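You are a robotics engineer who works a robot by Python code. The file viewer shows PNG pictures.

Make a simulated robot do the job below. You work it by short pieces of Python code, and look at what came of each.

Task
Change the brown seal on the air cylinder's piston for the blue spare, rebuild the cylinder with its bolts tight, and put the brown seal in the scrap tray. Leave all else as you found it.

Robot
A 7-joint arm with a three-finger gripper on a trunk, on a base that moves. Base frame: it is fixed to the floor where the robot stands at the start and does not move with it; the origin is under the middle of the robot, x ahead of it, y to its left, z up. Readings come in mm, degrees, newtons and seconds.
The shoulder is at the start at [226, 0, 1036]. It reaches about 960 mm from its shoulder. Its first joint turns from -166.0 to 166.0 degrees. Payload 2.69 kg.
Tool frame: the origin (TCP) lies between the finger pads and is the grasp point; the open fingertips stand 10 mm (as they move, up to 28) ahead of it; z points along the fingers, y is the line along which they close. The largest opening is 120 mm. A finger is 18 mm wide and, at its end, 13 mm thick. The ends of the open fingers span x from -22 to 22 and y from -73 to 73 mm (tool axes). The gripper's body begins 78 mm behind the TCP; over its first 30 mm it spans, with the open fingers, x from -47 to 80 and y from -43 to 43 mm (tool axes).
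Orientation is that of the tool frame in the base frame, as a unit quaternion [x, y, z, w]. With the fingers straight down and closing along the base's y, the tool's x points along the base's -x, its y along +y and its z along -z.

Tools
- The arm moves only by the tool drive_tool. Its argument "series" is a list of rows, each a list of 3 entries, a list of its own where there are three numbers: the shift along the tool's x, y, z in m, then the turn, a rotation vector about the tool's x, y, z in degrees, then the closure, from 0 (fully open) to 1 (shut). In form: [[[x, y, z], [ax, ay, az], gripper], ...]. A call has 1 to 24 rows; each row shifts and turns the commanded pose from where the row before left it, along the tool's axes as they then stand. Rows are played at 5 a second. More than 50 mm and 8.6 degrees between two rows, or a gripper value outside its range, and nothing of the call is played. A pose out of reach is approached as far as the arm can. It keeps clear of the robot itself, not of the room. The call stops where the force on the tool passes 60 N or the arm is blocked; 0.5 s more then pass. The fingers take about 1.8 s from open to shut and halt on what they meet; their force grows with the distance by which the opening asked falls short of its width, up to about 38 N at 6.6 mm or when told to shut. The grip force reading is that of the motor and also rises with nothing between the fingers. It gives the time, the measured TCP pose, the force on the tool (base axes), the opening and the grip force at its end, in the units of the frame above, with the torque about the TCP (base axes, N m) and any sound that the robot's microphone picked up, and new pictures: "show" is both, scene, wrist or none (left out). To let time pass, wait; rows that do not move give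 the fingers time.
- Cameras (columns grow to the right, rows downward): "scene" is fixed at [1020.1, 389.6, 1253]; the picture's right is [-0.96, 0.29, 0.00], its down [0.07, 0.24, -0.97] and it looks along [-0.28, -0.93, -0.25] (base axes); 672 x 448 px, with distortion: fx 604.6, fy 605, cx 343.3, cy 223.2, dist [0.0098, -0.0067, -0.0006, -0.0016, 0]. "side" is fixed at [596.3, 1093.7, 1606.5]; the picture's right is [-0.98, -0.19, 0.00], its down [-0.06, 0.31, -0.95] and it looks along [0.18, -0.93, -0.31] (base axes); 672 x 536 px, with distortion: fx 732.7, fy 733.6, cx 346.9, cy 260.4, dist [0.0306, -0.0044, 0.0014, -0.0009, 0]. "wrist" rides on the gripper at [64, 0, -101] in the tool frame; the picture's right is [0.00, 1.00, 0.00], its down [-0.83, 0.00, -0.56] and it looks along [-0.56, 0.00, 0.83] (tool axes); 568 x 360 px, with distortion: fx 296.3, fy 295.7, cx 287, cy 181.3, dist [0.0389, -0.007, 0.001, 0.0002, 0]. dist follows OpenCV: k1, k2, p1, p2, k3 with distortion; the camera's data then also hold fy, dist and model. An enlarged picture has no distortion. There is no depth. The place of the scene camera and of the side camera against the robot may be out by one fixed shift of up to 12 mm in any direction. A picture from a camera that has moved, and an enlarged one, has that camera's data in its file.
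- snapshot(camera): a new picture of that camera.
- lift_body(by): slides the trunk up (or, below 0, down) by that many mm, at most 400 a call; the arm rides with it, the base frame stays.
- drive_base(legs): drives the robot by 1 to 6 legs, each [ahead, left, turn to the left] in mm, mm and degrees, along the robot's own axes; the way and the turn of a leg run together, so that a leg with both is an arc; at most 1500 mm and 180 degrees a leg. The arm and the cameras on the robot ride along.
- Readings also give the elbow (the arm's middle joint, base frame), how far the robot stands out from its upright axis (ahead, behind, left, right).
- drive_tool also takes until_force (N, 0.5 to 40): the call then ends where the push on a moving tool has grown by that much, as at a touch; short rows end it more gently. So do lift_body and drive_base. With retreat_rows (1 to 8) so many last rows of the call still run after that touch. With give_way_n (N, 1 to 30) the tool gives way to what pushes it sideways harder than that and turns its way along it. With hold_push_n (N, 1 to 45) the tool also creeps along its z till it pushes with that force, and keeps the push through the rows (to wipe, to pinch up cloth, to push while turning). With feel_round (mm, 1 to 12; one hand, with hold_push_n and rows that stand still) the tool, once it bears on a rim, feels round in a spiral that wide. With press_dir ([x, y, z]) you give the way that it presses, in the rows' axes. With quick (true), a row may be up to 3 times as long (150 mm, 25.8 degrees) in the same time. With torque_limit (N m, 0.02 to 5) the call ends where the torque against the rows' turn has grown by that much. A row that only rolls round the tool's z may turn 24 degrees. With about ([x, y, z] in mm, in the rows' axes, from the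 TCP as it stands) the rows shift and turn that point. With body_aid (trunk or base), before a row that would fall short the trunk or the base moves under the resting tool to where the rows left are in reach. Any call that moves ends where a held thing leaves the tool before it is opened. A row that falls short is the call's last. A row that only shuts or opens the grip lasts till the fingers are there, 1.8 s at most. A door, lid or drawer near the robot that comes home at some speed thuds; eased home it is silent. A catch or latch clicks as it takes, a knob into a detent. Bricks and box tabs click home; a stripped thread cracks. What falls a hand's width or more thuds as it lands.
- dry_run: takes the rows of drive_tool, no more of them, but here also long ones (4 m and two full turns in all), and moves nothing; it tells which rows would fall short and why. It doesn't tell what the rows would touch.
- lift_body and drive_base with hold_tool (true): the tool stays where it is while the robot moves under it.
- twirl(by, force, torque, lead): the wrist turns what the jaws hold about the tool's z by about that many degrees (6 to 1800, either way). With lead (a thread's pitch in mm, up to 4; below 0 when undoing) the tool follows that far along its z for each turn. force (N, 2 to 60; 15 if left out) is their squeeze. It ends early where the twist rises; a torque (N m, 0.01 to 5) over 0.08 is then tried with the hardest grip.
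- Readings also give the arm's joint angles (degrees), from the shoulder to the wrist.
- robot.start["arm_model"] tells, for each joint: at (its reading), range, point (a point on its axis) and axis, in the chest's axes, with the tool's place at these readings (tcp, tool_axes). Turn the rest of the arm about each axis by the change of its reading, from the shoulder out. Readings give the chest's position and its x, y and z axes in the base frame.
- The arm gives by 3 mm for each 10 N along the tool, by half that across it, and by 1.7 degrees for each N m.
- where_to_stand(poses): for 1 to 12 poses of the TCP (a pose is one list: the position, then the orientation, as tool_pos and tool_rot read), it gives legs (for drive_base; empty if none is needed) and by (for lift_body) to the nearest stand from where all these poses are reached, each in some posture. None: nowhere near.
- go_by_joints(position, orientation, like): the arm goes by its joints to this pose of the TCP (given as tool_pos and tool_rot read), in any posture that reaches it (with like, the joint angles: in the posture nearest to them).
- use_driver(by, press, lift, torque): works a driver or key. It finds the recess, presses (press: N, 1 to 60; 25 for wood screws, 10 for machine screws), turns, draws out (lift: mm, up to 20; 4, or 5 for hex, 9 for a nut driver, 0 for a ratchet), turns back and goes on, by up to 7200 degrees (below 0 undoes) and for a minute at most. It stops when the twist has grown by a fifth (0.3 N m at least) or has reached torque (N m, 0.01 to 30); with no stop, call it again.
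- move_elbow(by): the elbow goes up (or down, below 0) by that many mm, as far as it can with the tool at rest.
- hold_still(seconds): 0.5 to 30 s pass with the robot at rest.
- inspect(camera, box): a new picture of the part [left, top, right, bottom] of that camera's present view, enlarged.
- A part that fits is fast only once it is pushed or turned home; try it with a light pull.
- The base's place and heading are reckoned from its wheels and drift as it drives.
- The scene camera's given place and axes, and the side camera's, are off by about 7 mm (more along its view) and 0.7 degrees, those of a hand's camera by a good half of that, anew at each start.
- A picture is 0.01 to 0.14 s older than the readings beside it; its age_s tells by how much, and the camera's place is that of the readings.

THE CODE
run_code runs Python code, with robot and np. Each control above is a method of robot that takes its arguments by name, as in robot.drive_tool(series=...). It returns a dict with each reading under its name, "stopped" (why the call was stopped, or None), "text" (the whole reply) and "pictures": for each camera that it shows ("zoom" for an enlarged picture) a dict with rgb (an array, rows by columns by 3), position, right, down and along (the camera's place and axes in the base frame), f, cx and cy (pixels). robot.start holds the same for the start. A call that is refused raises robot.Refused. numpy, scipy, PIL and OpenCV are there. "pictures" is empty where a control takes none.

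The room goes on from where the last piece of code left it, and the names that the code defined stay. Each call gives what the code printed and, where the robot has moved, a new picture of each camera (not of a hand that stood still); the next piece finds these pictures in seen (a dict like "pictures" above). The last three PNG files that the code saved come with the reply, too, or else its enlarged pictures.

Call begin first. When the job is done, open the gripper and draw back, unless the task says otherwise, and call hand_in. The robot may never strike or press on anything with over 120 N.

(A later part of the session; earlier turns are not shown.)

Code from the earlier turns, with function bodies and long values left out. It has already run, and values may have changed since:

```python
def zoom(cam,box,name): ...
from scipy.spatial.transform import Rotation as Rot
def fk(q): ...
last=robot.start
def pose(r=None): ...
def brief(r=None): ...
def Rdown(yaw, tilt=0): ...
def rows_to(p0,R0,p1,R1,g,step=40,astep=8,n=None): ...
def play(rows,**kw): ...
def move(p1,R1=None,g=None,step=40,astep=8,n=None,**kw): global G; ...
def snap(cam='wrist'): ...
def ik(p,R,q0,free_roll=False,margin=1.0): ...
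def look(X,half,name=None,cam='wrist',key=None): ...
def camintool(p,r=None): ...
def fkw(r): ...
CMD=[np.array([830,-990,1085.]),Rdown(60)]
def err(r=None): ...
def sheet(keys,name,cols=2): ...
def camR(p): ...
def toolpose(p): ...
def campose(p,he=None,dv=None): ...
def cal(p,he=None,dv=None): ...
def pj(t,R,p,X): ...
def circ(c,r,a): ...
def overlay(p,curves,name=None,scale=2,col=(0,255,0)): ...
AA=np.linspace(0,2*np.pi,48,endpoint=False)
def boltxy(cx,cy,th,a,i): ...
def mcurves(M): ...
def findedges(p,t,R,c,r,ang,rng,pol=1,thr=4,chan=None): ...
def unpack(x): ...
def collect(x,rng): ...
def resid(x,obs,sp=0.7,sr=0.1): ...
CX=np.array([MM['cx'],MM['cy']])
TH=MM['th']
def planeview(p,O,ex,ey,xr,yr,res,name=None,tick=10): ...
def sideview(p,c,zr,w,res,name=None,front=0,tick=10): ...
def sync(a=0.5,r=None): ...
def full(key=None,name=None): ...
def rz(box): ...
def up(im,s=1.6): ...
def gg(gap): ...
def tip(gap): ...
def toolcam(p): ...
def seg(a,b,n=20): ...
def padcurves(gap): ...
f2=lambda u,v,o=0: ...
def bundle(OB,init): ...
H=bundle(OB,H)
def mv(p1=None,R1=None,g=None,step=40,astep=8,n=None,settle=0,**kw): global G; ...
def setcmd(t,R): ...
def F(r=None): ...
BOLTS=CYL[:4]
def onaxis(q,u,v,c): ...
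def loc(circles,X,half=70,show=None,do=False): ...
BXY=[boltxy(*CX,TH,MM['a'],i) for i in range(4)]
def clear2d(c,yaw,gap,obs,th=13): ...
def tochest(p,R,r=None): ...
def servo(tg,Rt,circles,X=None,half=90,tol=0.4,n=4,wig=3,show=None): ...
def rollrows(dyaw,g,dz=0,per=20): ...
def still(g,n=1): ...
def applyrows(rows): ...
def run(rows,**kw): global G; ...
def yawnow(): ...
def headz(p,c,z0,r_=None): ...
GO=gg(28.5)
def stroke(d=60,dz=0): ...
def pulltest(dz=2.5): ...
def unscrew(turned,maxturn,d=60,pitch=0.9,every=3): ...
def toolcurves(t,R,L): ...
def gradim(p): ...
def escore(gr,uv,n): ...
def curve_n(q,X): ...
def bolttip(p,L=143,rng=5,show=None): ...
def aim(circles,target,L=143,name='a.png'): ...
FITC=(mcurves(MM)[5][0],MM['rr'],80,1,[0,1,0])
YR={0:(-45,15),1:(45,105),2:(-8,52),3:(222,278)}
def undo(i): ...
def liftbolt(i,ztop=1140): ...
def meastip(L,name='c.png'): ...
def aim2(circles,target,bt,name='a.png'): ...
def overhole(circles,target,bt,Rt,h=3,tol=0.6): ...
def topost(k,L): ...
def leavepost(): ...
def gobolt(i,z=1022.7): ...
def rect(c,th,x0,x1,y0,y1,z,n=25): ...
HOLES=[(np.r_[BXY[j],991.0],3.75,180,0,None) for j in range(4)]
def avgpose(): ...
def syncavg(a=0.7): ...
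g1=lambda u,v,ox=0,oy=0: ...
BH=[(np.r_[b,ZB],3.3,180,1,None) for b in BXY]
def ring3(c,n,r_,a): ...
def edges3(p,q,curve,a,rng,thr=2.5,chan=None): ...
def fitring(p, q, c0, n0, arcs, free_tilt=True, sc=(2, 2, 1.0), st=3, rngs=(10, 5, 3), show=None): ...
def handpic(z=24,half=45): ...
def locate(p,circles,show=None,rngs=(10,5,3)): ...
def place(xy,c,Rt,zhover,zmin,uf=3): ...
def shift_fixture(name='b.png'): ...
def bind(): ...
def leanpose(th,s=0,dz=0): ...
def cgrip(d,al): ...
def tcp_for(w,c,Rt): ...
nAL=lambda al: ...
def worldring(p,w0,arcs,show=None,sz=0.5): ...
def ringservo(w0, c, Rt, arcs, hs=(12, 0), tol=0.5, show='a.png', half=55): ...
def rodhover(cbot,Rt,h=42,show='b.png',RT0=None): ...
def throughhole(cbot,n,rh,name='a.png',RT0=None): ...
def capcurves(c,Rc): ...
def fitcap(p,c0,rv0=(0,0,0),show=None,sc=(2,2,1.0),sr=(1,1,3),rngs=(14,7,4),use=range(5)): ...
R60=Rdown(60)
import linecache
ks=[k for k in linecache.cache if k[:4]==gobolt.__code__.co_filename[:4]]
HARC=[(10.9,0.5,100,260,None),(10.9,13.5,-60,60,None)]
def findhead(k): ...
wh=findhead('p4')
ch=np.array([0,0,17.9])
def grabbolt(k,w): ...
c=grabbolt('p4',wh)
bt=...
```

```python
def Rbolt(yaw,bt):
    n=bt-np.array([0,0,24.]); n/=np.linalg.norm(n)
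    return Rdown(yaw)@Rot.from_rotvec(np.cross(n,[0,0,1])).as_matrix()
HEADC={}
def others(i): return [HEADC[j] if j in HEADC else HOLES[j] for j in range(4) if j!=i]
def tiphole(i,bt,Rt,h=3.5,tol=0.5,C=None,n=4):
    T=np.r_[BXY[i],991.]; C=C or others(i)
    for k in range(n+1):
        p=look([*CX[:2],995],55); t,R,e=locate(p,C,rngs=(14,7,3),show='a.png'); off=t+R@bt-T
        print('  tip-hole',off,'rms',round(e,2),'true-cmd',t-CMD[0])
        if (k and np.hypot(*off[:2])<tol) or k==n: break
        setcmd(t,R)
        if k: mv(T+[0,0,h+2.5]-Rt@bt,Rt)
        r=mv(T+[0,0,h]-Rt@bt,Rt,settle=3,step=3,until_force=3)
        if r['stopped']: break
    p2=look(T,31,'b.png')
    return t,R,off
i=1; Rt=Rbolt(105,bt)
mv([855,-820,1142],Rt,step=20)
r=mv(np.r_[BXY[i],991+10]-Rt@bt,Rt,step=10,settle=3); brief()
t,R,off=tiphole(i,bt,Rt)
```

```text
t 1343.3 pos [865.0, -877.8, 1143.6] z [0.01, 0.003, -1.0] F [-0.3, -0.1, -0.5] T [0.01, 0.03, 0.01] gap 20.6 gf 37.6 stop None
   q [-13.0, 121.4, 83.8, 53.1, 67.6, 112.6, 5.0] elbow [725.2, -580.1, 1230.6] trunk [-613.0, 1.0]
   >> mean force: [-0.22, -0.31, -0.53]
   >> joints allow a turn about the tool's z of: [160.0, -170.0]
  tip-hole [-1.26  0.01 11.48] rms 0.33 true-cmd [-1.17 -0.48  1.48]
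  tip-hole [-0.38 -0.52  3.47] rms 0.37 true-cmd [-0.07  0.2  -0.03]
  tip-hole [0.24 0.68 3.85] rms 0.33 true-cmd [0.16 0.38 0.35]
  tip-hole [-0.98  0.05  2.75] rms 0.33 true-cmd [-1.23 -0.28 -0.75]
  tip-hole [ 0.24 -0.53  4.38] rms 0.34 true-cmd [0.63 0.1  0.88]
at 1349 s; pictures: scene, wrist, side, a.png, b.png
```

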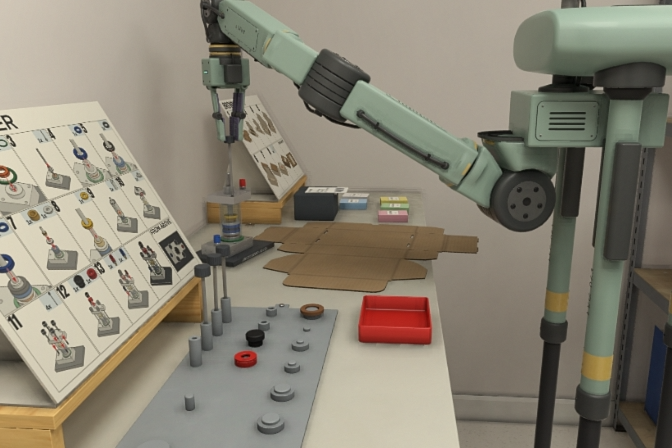

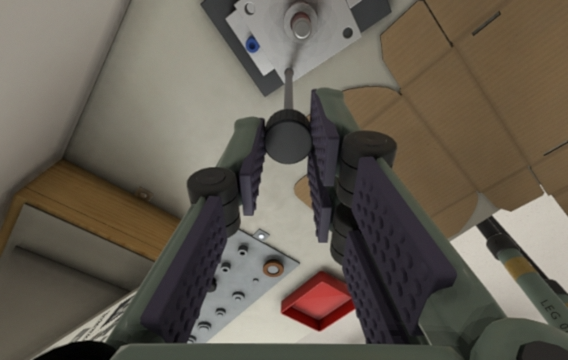

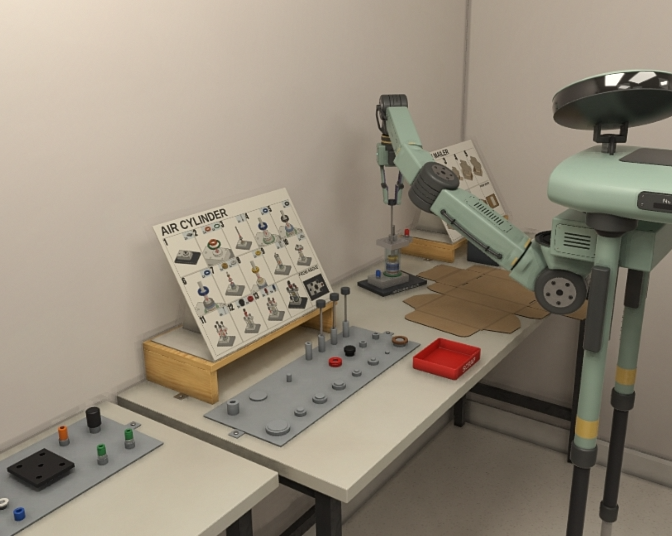

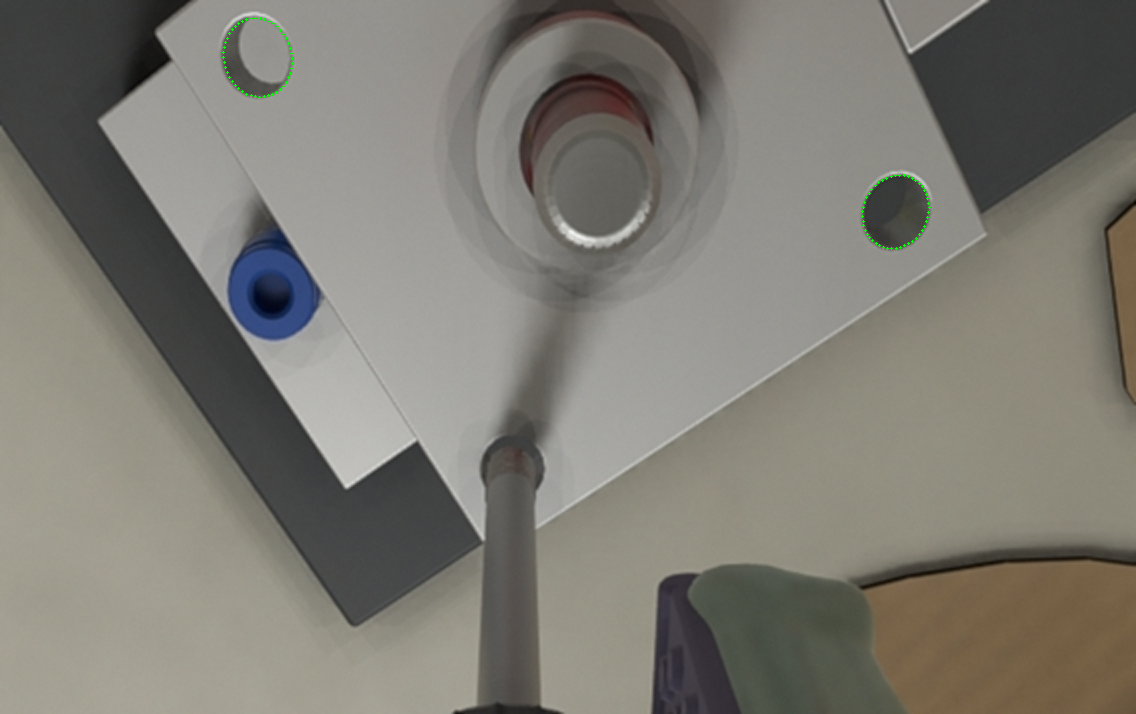

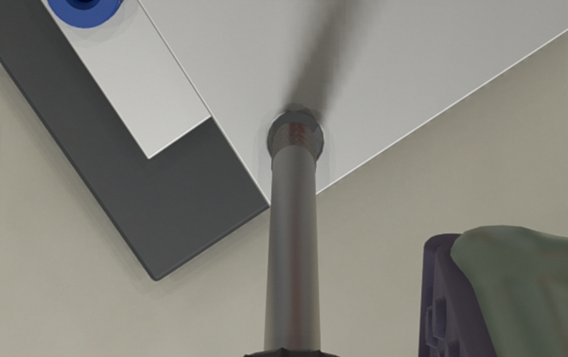

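```python
def feed(i,bt,Rt,t):
    tg=np.r_[BXY[i],887.2]-Rt@bt
    setcmd((t+CMD[0])/2,CMD[1])
    r=mv([tg[0],tg[1],CMD[0][2]-12],Rt,step=1.3,until_force=2.5); print(r['tool_pos'],F())
    if r['stopped']: return False
    r=mv(tg+[0,0,3.5],Rt,step=4,until_force=3,settle=3); print(r['tool_pos'],F())
    return not r['stopped']
ok=feed(i,bt,Rt,t)
p,t,R=loc(others(i),[*CX[:2],995],100,show='a.png'); print('tip',t+R@bt-np.r_[BXY[i],887.2])
zoom('scene',[218,226,248,252],'b.png'); zoom('side',[380,265,404,287],'c.png')
```

```text
[866.7, -878.0, 1126.2] [-0.4  0.7 -0.2]
[868.4, -878.5, 1034.0] [ 0.04  0.07 -0.67]
  true [ 867.22 -878.51 1033.83] true-cmd [ 1.6  -0.37  2.12] [-0.25  0.15 -0.  ] rms 0.51
tip [ 1.23 -0.99  5.62]
at 1358 s; pictures: scene, wrist, side, a.png, b.png, c.png
```

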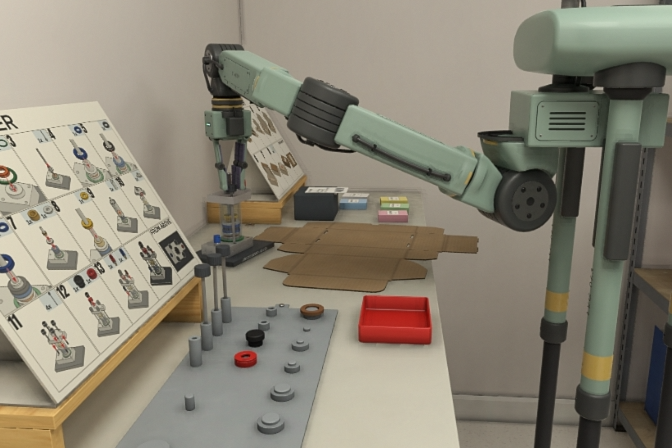

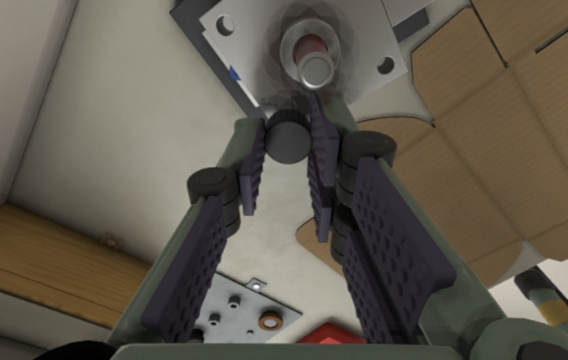

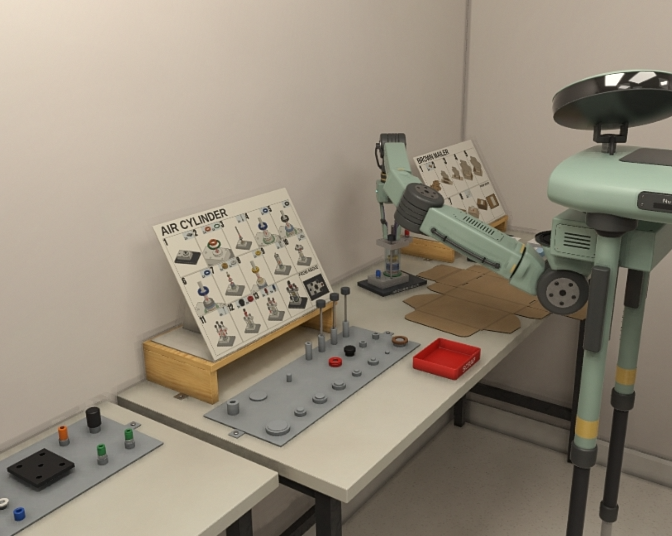

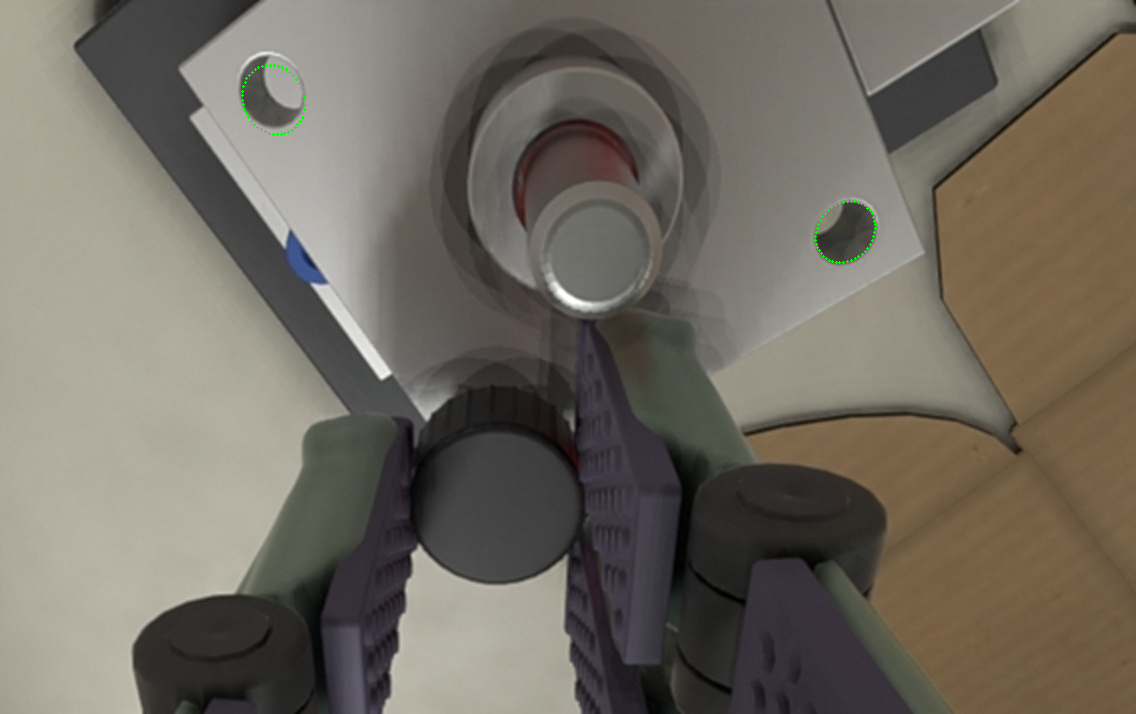

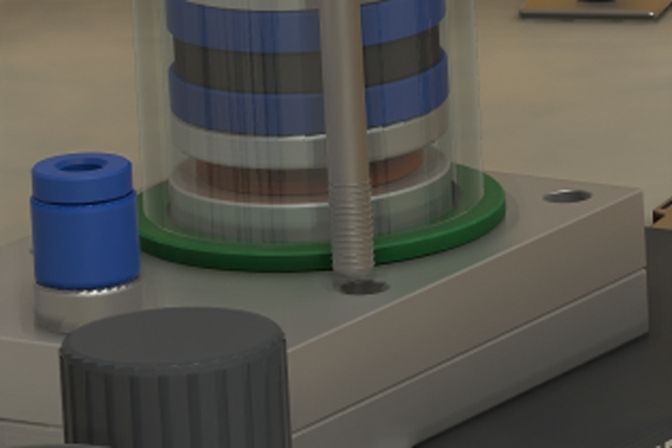

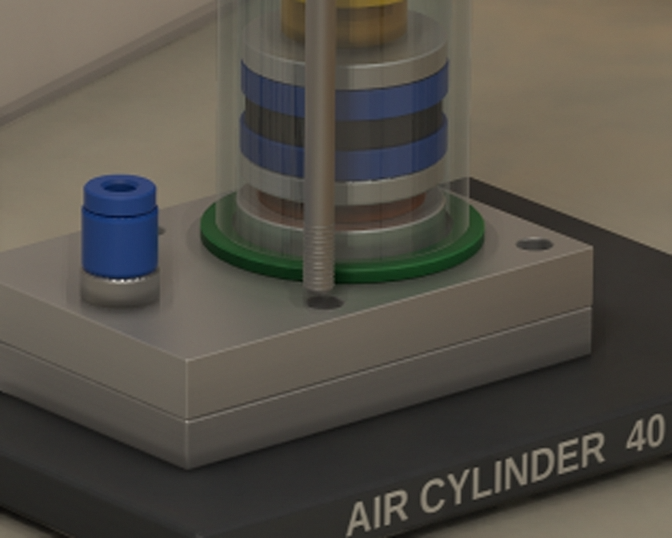

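```python
r=mv(CMD[0]+[-1.4,0.4,0],Rt,settle=3); print(r['tool_pos'],F())
zoom('scene',[218,226,248,252],'b.png')
r=mv(CMD[0]+[0,0,-12],Rt,step=1.2,until_force=3); brief()
zoom('side',[380,265,404,287],'c.png')
p,t,R=loc(others(i),[*CX[:2],995],100,show='a.png')
```

```text
[866.2, -877.6, 1034.8] [ 0.11  0.3  -0.64]
  STOP: stopped in row 7: the force on the tool changed by as much as was asked; the commanded pose now lies on the row's line, as far along as the tool got
t 1360.6 pos [866.4, -877.9, 1026.1] z [0.006, -0.005, -1.0] F [-1.4, 1.6, -0.3] T [0.06, -0.03, 0.02] gap 21.3 gf 37.7 stop stopped in row 7: the force on the tool changed by as much as was asked; the commanded pose now lies on the row's line, as far along as the tool got
   q [-21.1, 112.9, 85.3, 71.8, 69.6, 100.8, -2.9] elbow [760.2, -539.9, 1180.7] trunk [-614.0, -1.0]
   >> joints allow a turn about the tool's z of: [170.0, -170.0]
   >> stopped in row 7: the force on the tool changed by as much as was asked; the commanded pose now lies on the row's line, as far along as the tool got
  true [ 865.94 -877.97 1025.92] true-cmd [ 1.72 -0.22 -0.18] [-0.22  0.19 -0.01] rms 0.5
at 1361 s; pictures: scene, wrist, side, b.png, c.png, a.png
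```

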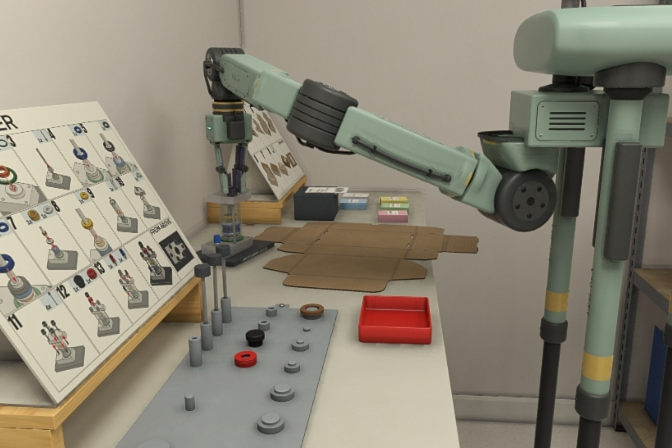

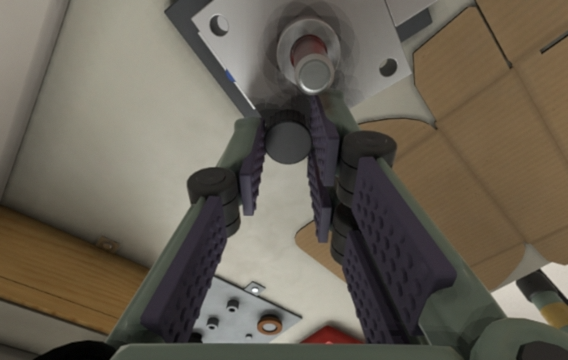

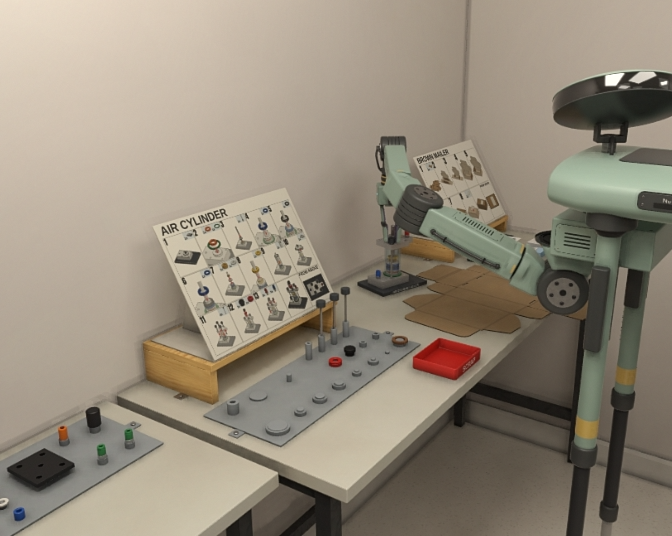

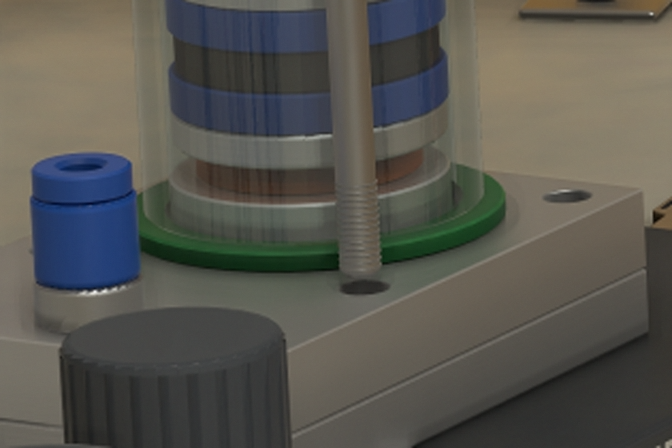

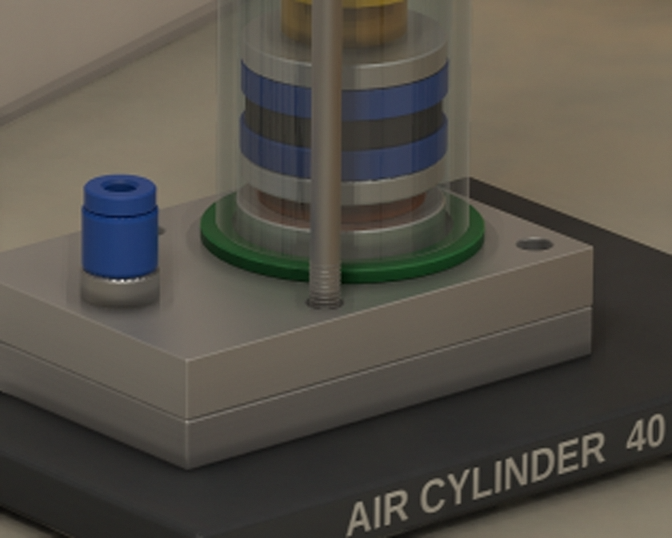

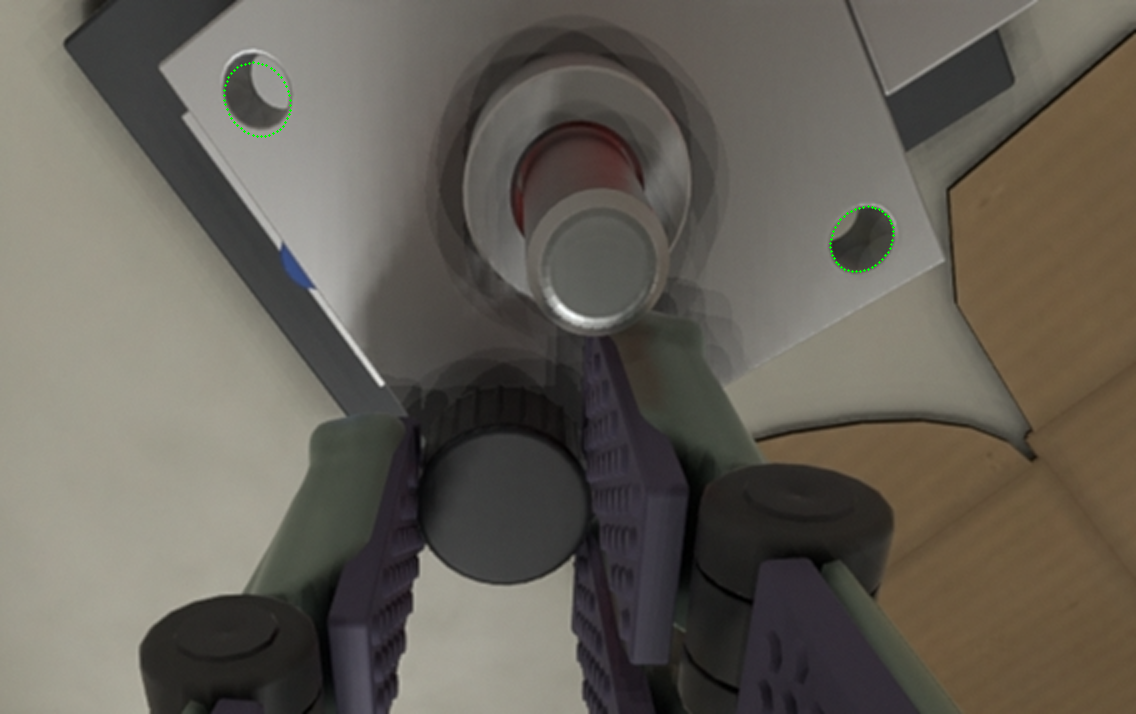

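```python
setcmd(t,R)
r=mv([*BXY[i],t[2]-1.0],Rdown(105),settle=3); print(r['tool_pos'],F(),r['ft_torque'],r['finger_gap'])
r=run(rollrows(-60,1.0,-0.2,per=10)+still(1.0,2),torque_limit=0.25); print(r['tool_pos'],F(),r['ft_torque'],r['finger_gap'],yawnow())
TURN={i:60}
if not r['stopped']:
    for k in range(3):
        r=stroke(-60,-0.17); TURN[i]+=60; print(TURN[i],r['tool_pos'],F(),r['ft_torque'],r['finger_gap'])
    print('pull',pulltest(),last['tool_pos'])
zoom('scene',[205,180,255,250],'b.png')
```

```text
[866.5, -877.9, 1026.1] [-0.38  0.56 -0.24] [0.01, -0.12, 0.03] 21.3
[866.7, -878.4, 1026.0] [-0.11 -0.58  0.52] [0.0, 0.0, 0.03] 21.3 45.00000000000001
120 [866.5, -878.6, 1025.1] [-0.6  -1.75  0.02] [0.0, -0.04, -0.02] 21.3
180 [866.6, -878.5, 1025.4] [-0.35 -0.04 -0.48] [0.0, -0.03, 0.0] 21.3
240 [866.6, -878.5, 1024.7] [ 0.02 -0.7   0.17] [0.01, -0.01, 0.05] 21.3
pull [-1.25  0.35 -4.78] [866.6, -878.6, 1024.7]
at 1375 s; pictures: scene, wrist, side, b.png
```

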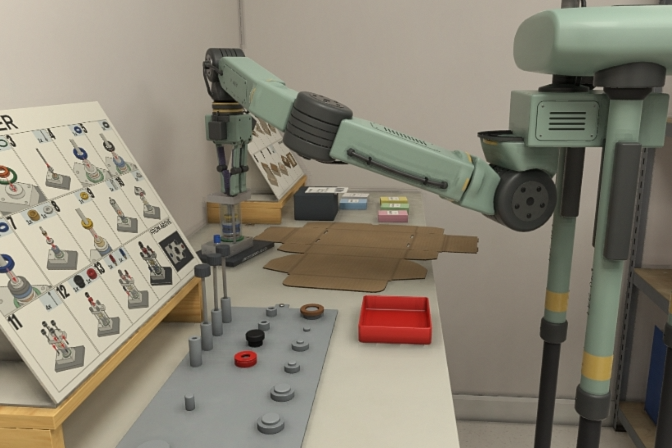

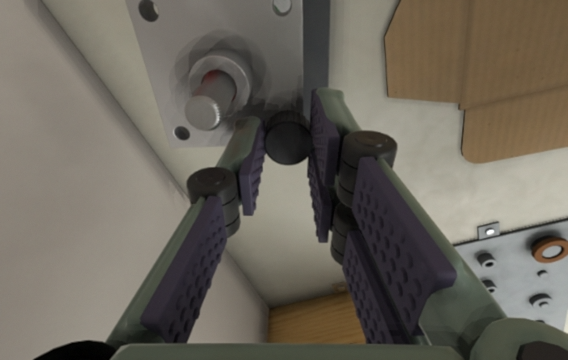

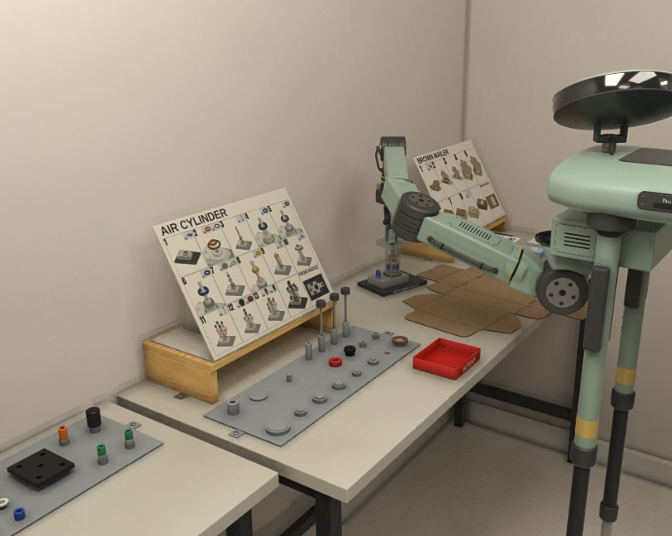

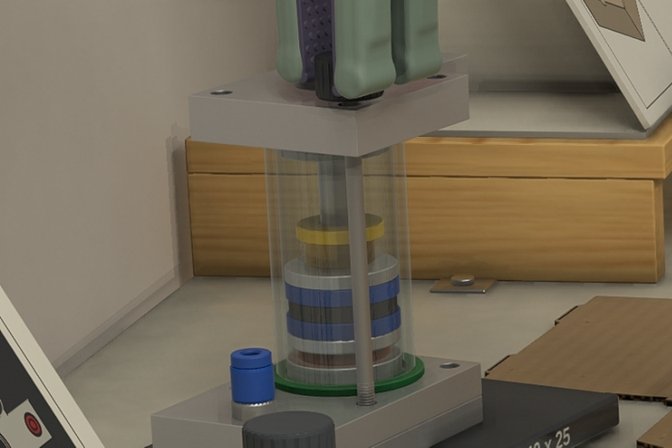

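```python
def runin(i,upto):
    d=YR[i][1]-YR[i][0]
    while TURN[i]+d<=upto:
        r=stroke(-d,-0.8*d/360); TURN[i]+=d
        tz=r['ft_torque'][2]
        if r['stopped'] or abs(tz)>0.11 or abs(F()[2])>5: print('twist',TURN[i],r['ft_torque'],F()); break
    print(TURN[i],last['tool_pos'],F(),last['ft_torque'],last['finger_gap'])
def leavebolt():
    run(still(GO,3)); r=mv(CMD[0]+[0,0,22],step=6,until_force=4); mv([CMD[0][0],CMD[0][1],1085],step=25,settle=1)
runin(i,1080)
leavebolt()
zoom('scene',[212,180,252,210],'b.png')
mv([*CX[:2],1090],Rdown(TH+90),settle=3)
p=look([*CX[:2],960],85); t,R,e=locate(p,BH[2:4]); overlay(cal(p,dv=p['dv']),[circ(c_,r_,AA) for c_,r_,*_ in HOLES+BH],'a.png'); print(headz(p,BXY[1],1006))
```

```text
1080 [867.0, -878.4, 1023.9] [-0.65 -0.27 -0.12] [-0.02, 0.02, 0.01] 21.4
1000.870561883634
at 1428 s; pictures: scene, wrist, side, b.png, a.png
```

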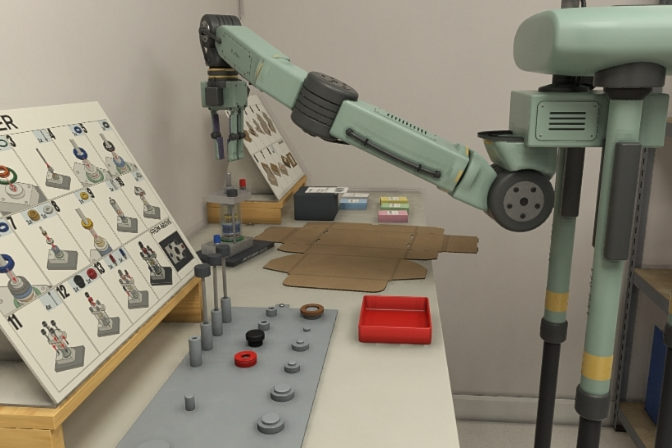

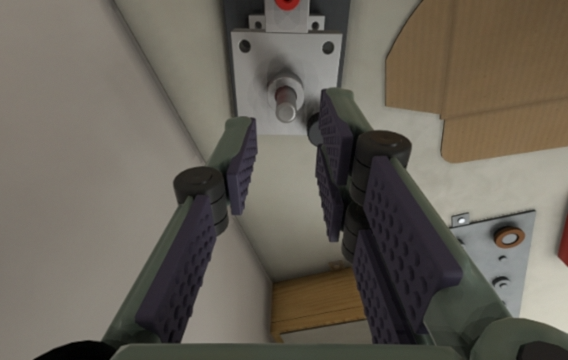

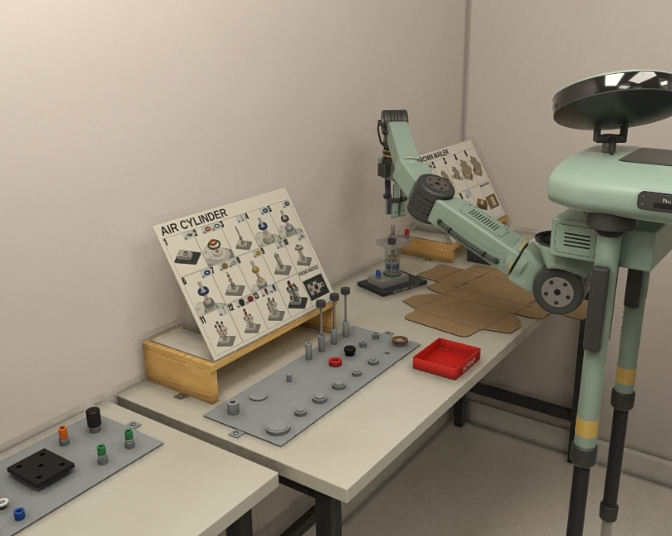

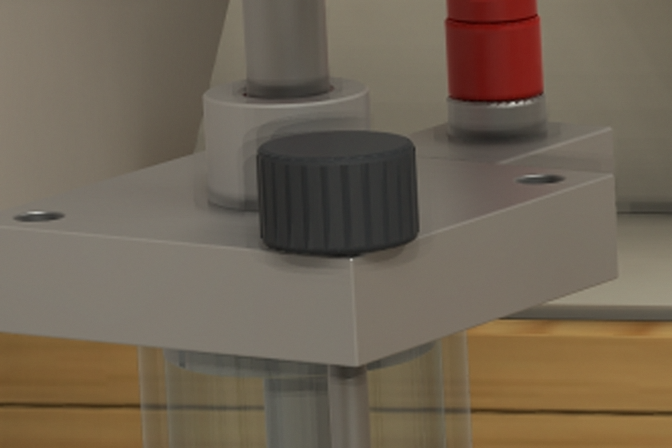

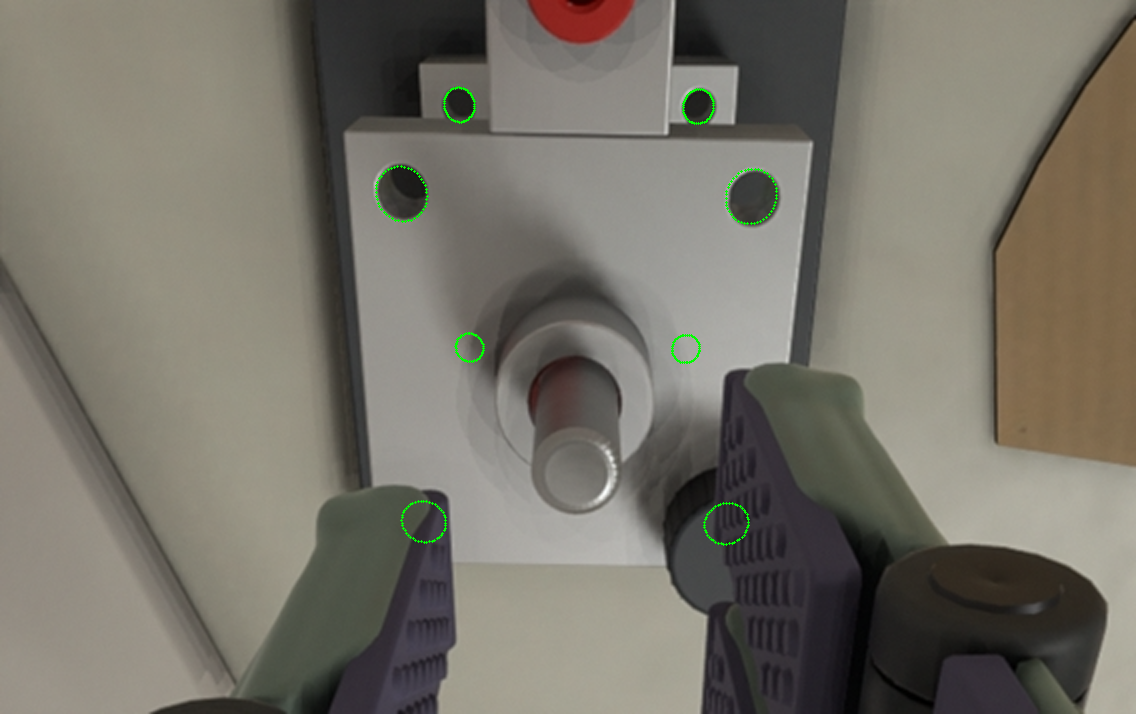

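```python
HEADC[1]=(np.r_[BXY[1],1005.8],BOLTS[1][1],80,1,None)
mv([820,-780,1085],R60,g=gg(36)); mv([890,-540,1080],R60)
ch=np.array([0,0,16.7])
wh=findhead('p3')
c=grabbolt('p3',wh)
if c is not None:
    mv([850,-700,1140],Rdown(90),settle=3); bt=meastip(126+c[2]); brief()
```

```text
ring c [ 0.28  1.41 55.46] tilt [0. 0.] rms 0.53
head [ 968.65 -433.84  982.2 ] [-0.78 -0.14  1.2 ]
  ring c [-0.13  1.02 19.11] tilt [-0.  0.] rms 0.49
  ring c [-0.26  1.02 16.27] tilt [-0.  0.] rms 0.61
  ring c [ 0.02 -0.13 17.39] tilt [-0.  0.] rms 0.68
gap 20.7 [ 0.02 -0.1   0.05]
[ 0.1  0.  -1. ]
  tip [  0.5    1.25 143.39]
t 1449.7 pos [850.0, -698.0, 1140.1] z [-0.001, -0.001, -1.0] F [0.8, -0.7, -0.7] T [0.01, -0.01, -0.02] gap 20.7 gf 37.3 stop None
   q [-49.5, 122.5, 70.4, 85.2, 57.1, 109.0, 18.9] elbow [713.8, -389.7, 1241.6] trunk [-614.0, -1.0]
   >> mean force: [-0.08, -0.39, -0.25]
   >> joints allow a turn about the tool's z of: [150.0, -190.0]
at 1450 s; pictures: scene, wrist, side, b.png, c.png
```

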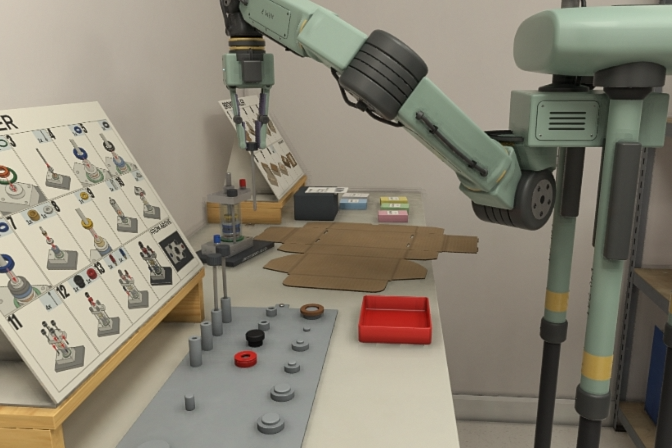

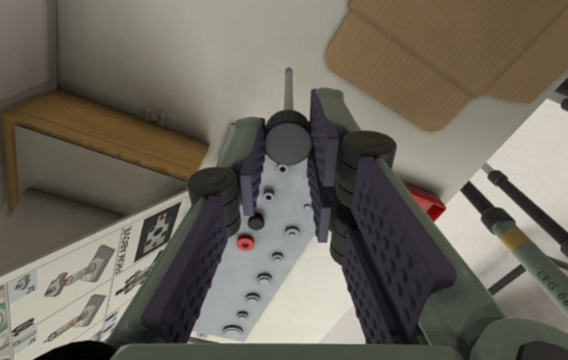

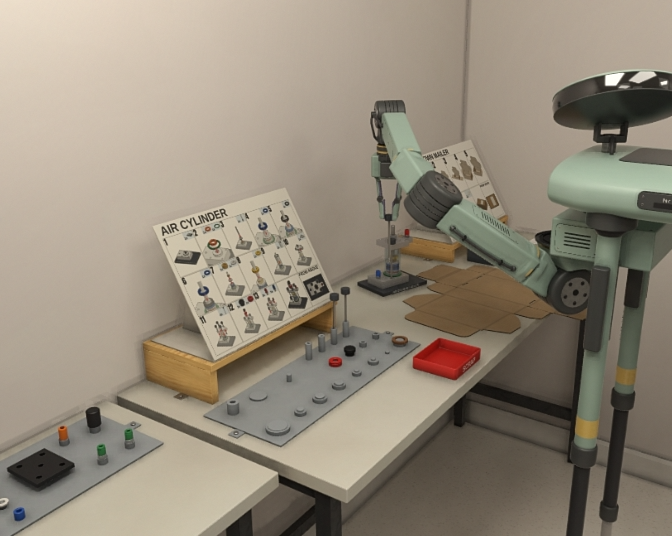

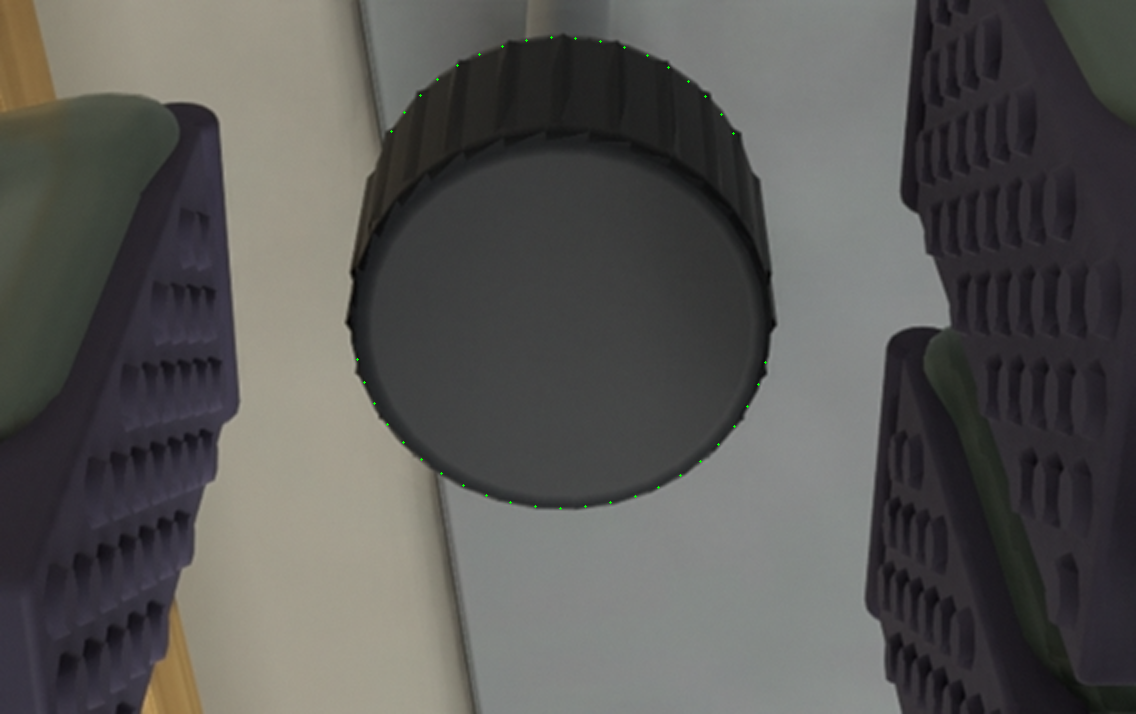

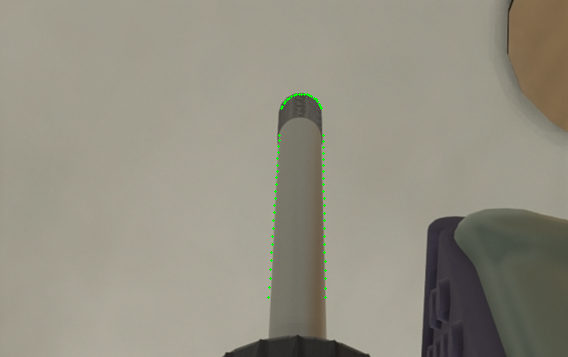

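```python
i=3; Rt=Rbolt(274,bt)
mv([790,-780,1142],Rdown(110)); mv([790,-880,1143],Rdown(200),step=15)
r=mv([805,-905,1143],Rdown(250),step=10,settle=3); brief(); print(err())
zoom('scene',[215,170,275,210],'b.png'); zoom('side',[378,218,418,254],'c.png')
```

```text
t 1455.5 pos [803.1, -902.9, 1143.0] z [0.003, 0.002, -1.0] F [0.1, -0.2, -0.3] T [0.0, 0.0, 0.01] gap 20.7 gf 37.1 stop None
   q [-12.6, 123.8, 84.0, 61.5, 61.7, 110.0, -149.7] elbow [712.7, -580.8, 1241.6] trunk [-614.0, -1.0]
   >> mean force: [0.04, 0.7, -0.64]
   >> joints allow a turn about the tool's z of: [320.0, -20.0]
(array([-1.9,  2.1,  0. ]), array([ 0.13, -0.19, -0.2 ]))
at 1456 s; pictures: scene, wrist, side, b.png, c.png
```

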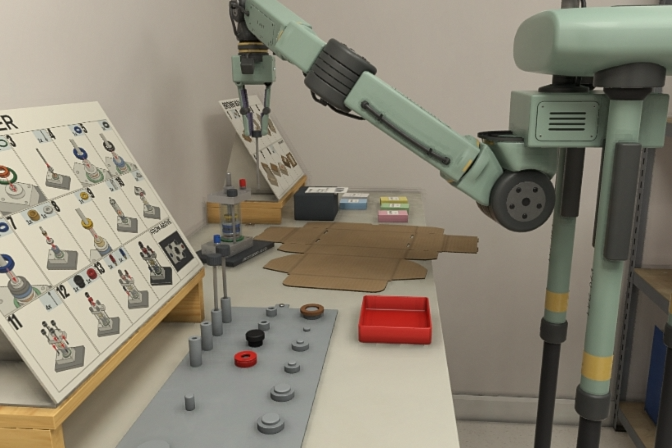

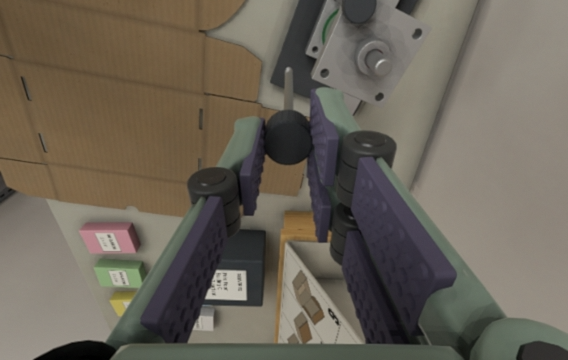

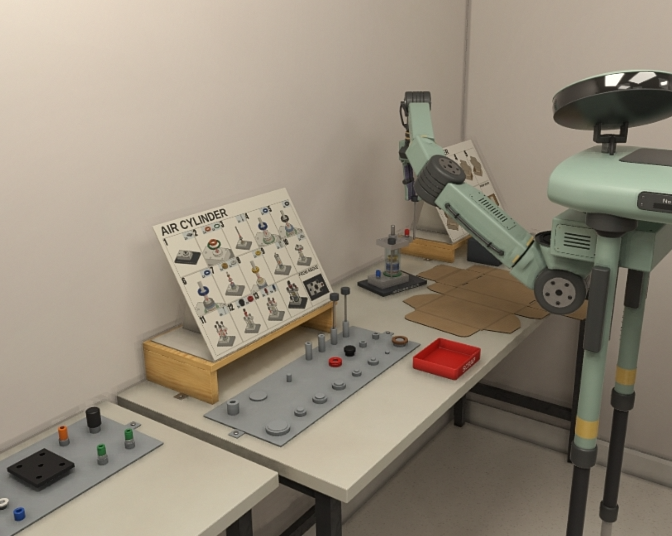

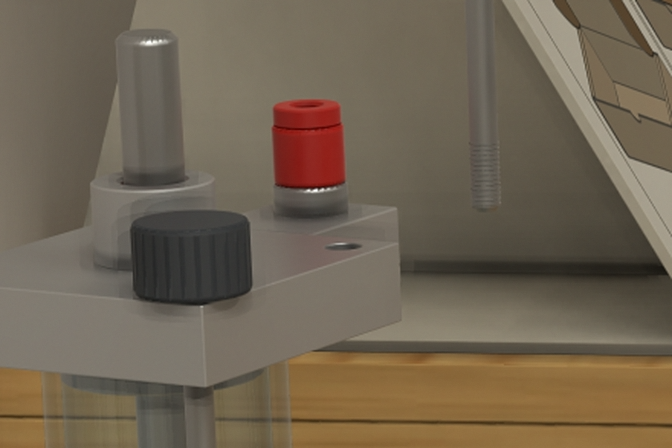

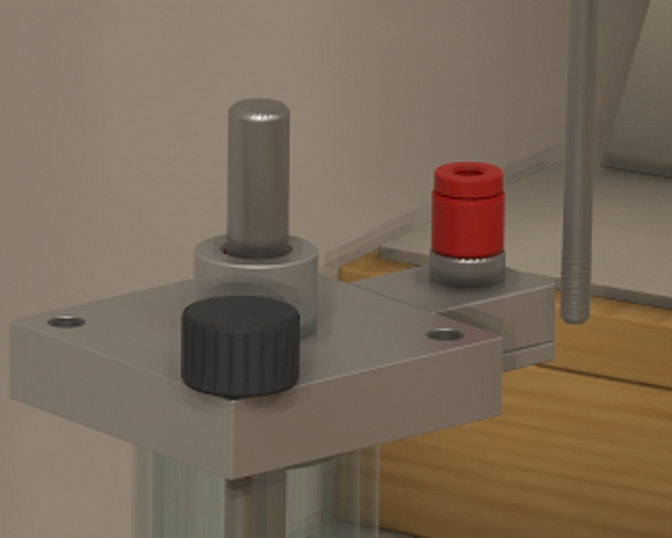

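```python
Rt=Rbolt(264,bt)
r=mv([*BXY[2],1143],Rdown(250),step=6,until_force=2)
r=mv(np.r_[BXY[3],991+7]-Rt@bt,Rt,step=5,astep=3,until_force=2,settle=3); brief(); print(err())
if not r['stopped']:
    t,R,off=tiphole(i,bt,Rt,tol=0.7,n=3,C=[HOLES[0],HOLES[2],FITC])
```

```text
t 1460.2 pos [870.6, -948.5, 1142.3] z [-0.007, -0.007, -1.0] F [0.4, -0.1, -0.1] T [-0.02, -0.01, 0.01] gap 20.7 gf 37.5 stop None
   q [13.7, 119.6, 98.8, 14.9, 72.8, 116.3, -138.5] elbow [659.8, -711.2, 1208.6] trunk [-614.0, -1.0]
   >> mean force: [0.32, 0.25, -0.68]
   >> joints allow a turn about the tool's z of: [310.0, -30.0]
(array([0.04, 2.61, 0.91]), array([-0.21, -0.2 ,  0.  ]))
  tip-hole [-0.15  1.47  7.18] rms 0.46 true-cmd [-0.41  1.87  0.18]
  tip-hole [-0.75 -0.27  4.24] rms 0.5 true-cmd [-0.84 -0.08  0.74]
  tip-hole [-0.09  0.07  2.19] rms 0.41 true-cmd [-0.09 -0.04 -1.31]
at 1463 s; pictures: scene, wrist, side, a.png, b.png
```

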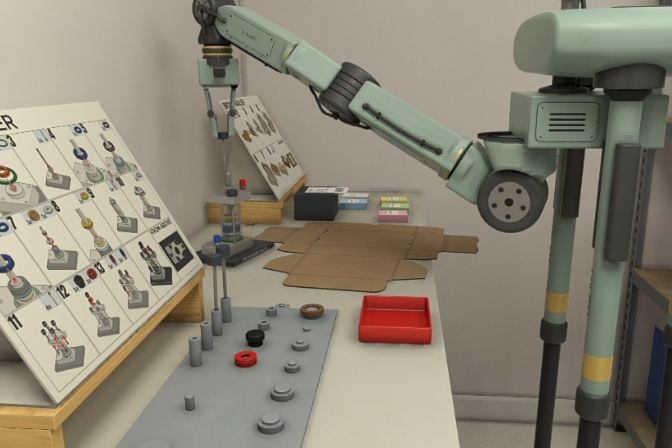

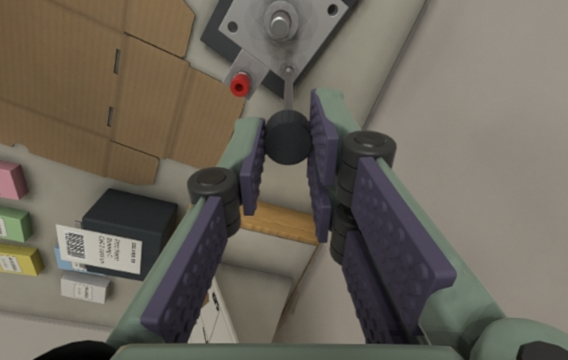

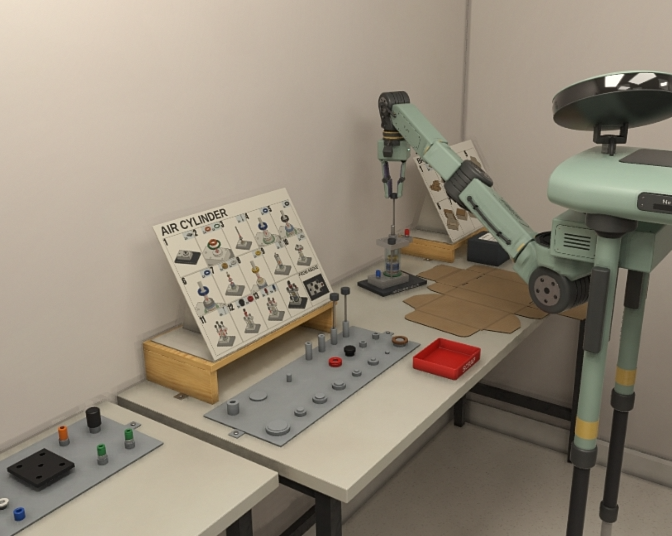

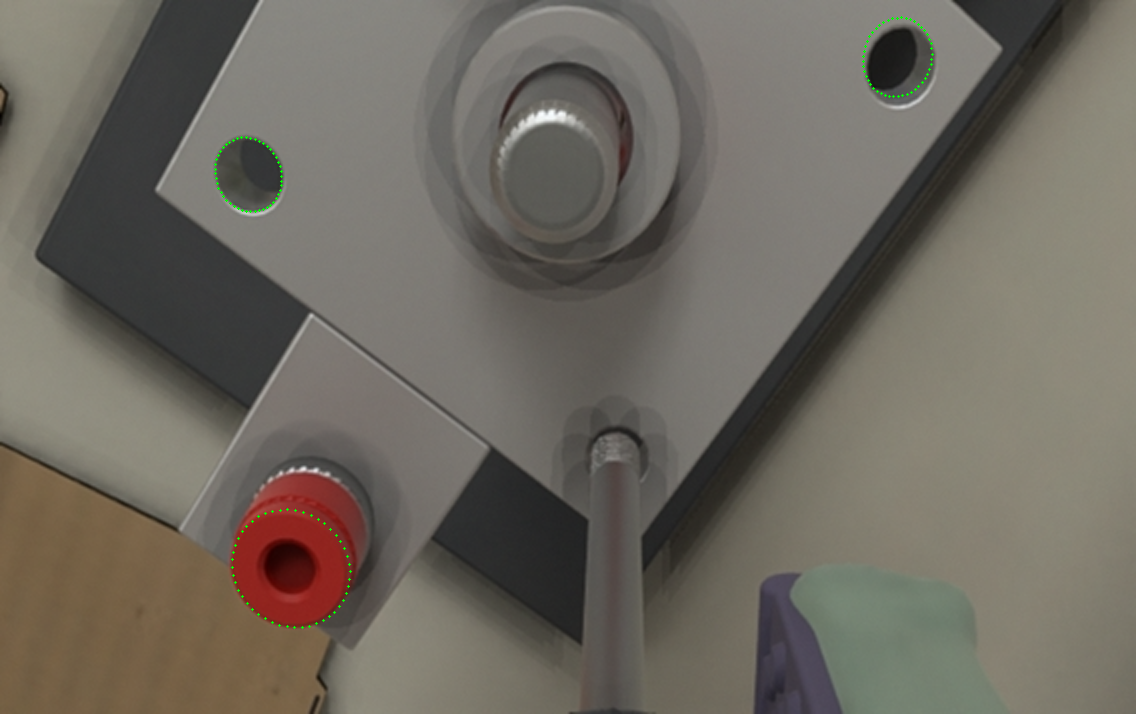

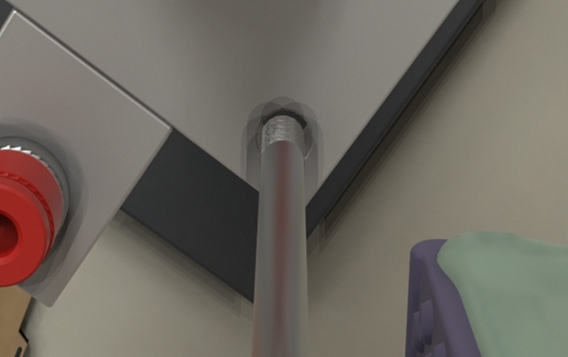

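```python
def feed(i,bt,Rt,t,C,d0=(0,0,0)):
    tg=np.r_[BXY[i],887.2]-Rt@bt
    setcmd(t,CMD[1])
    r=mv([tg[0]+d0[0],tg[1]+d0[1],CMD[0][2]-10],Rt,step=1.3,until_force=2.5); print(r['tool_pos'],F())
    if r['stopped']: return False
    for z,half in((1095,65),(1060,85),(tg[2]+4,105)):
        r=mv([tg[0],tg[1],z],Rt,step=4,until_force=3,settle=2)
        if r['stopped']: return False
        p,t,R=loc(C,[*CX[:2],995],half,show='a.png'); print('   tip',t+R@bt-np.r_[BXY[i],887.2],F())
        setcmd(0.75*t+0.25*CMD[0],Rot.from_matrix([R,CMD[1]]).mean().as_matrix())
    return True
C3=[HOLES[0],HOLES[2],FITC]
ok=feed(i,bt,Rt,t,C3,Rt@[0,0.3,0])
zoom('scene',[212,220,248,248],'b.png'); zoom('side',[380,262,404,284],'c.png')
```

```text
[871.1, -951.8, 1127.9] [-0.5  0.4 -1.5]
  true [ 870.93 -951.74 1096.33] true-cmd [ 0.38 -0.63  1.33] [ 0.14 -0.05 -0.06] rms 0.33
   tip [ 0.5  -0.28 65.74] [ 0.3  -0.36 -0.94]
  true [ 871.01 -950.53 1060.3 ] true-cmd [0.46 0.58 0.3 ] [ 0.16 -0.03 -0.14] rms 0.58
   tip [ 0.54  0.99 29.71] [-0.03 -0.12 -0.44]
  true [ 870.32 -951.5  1035.03] true-cmd [-0.24 -0.4   0.43] [ 0.15 -0.04 -0.14] rms 0.44
   tip [-0.13 -0.02  4.43] [ 0.02  0.11 -0.64]
at 1472 s; pictures: scene, wrist, side, a.png, b.png, c.png
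```

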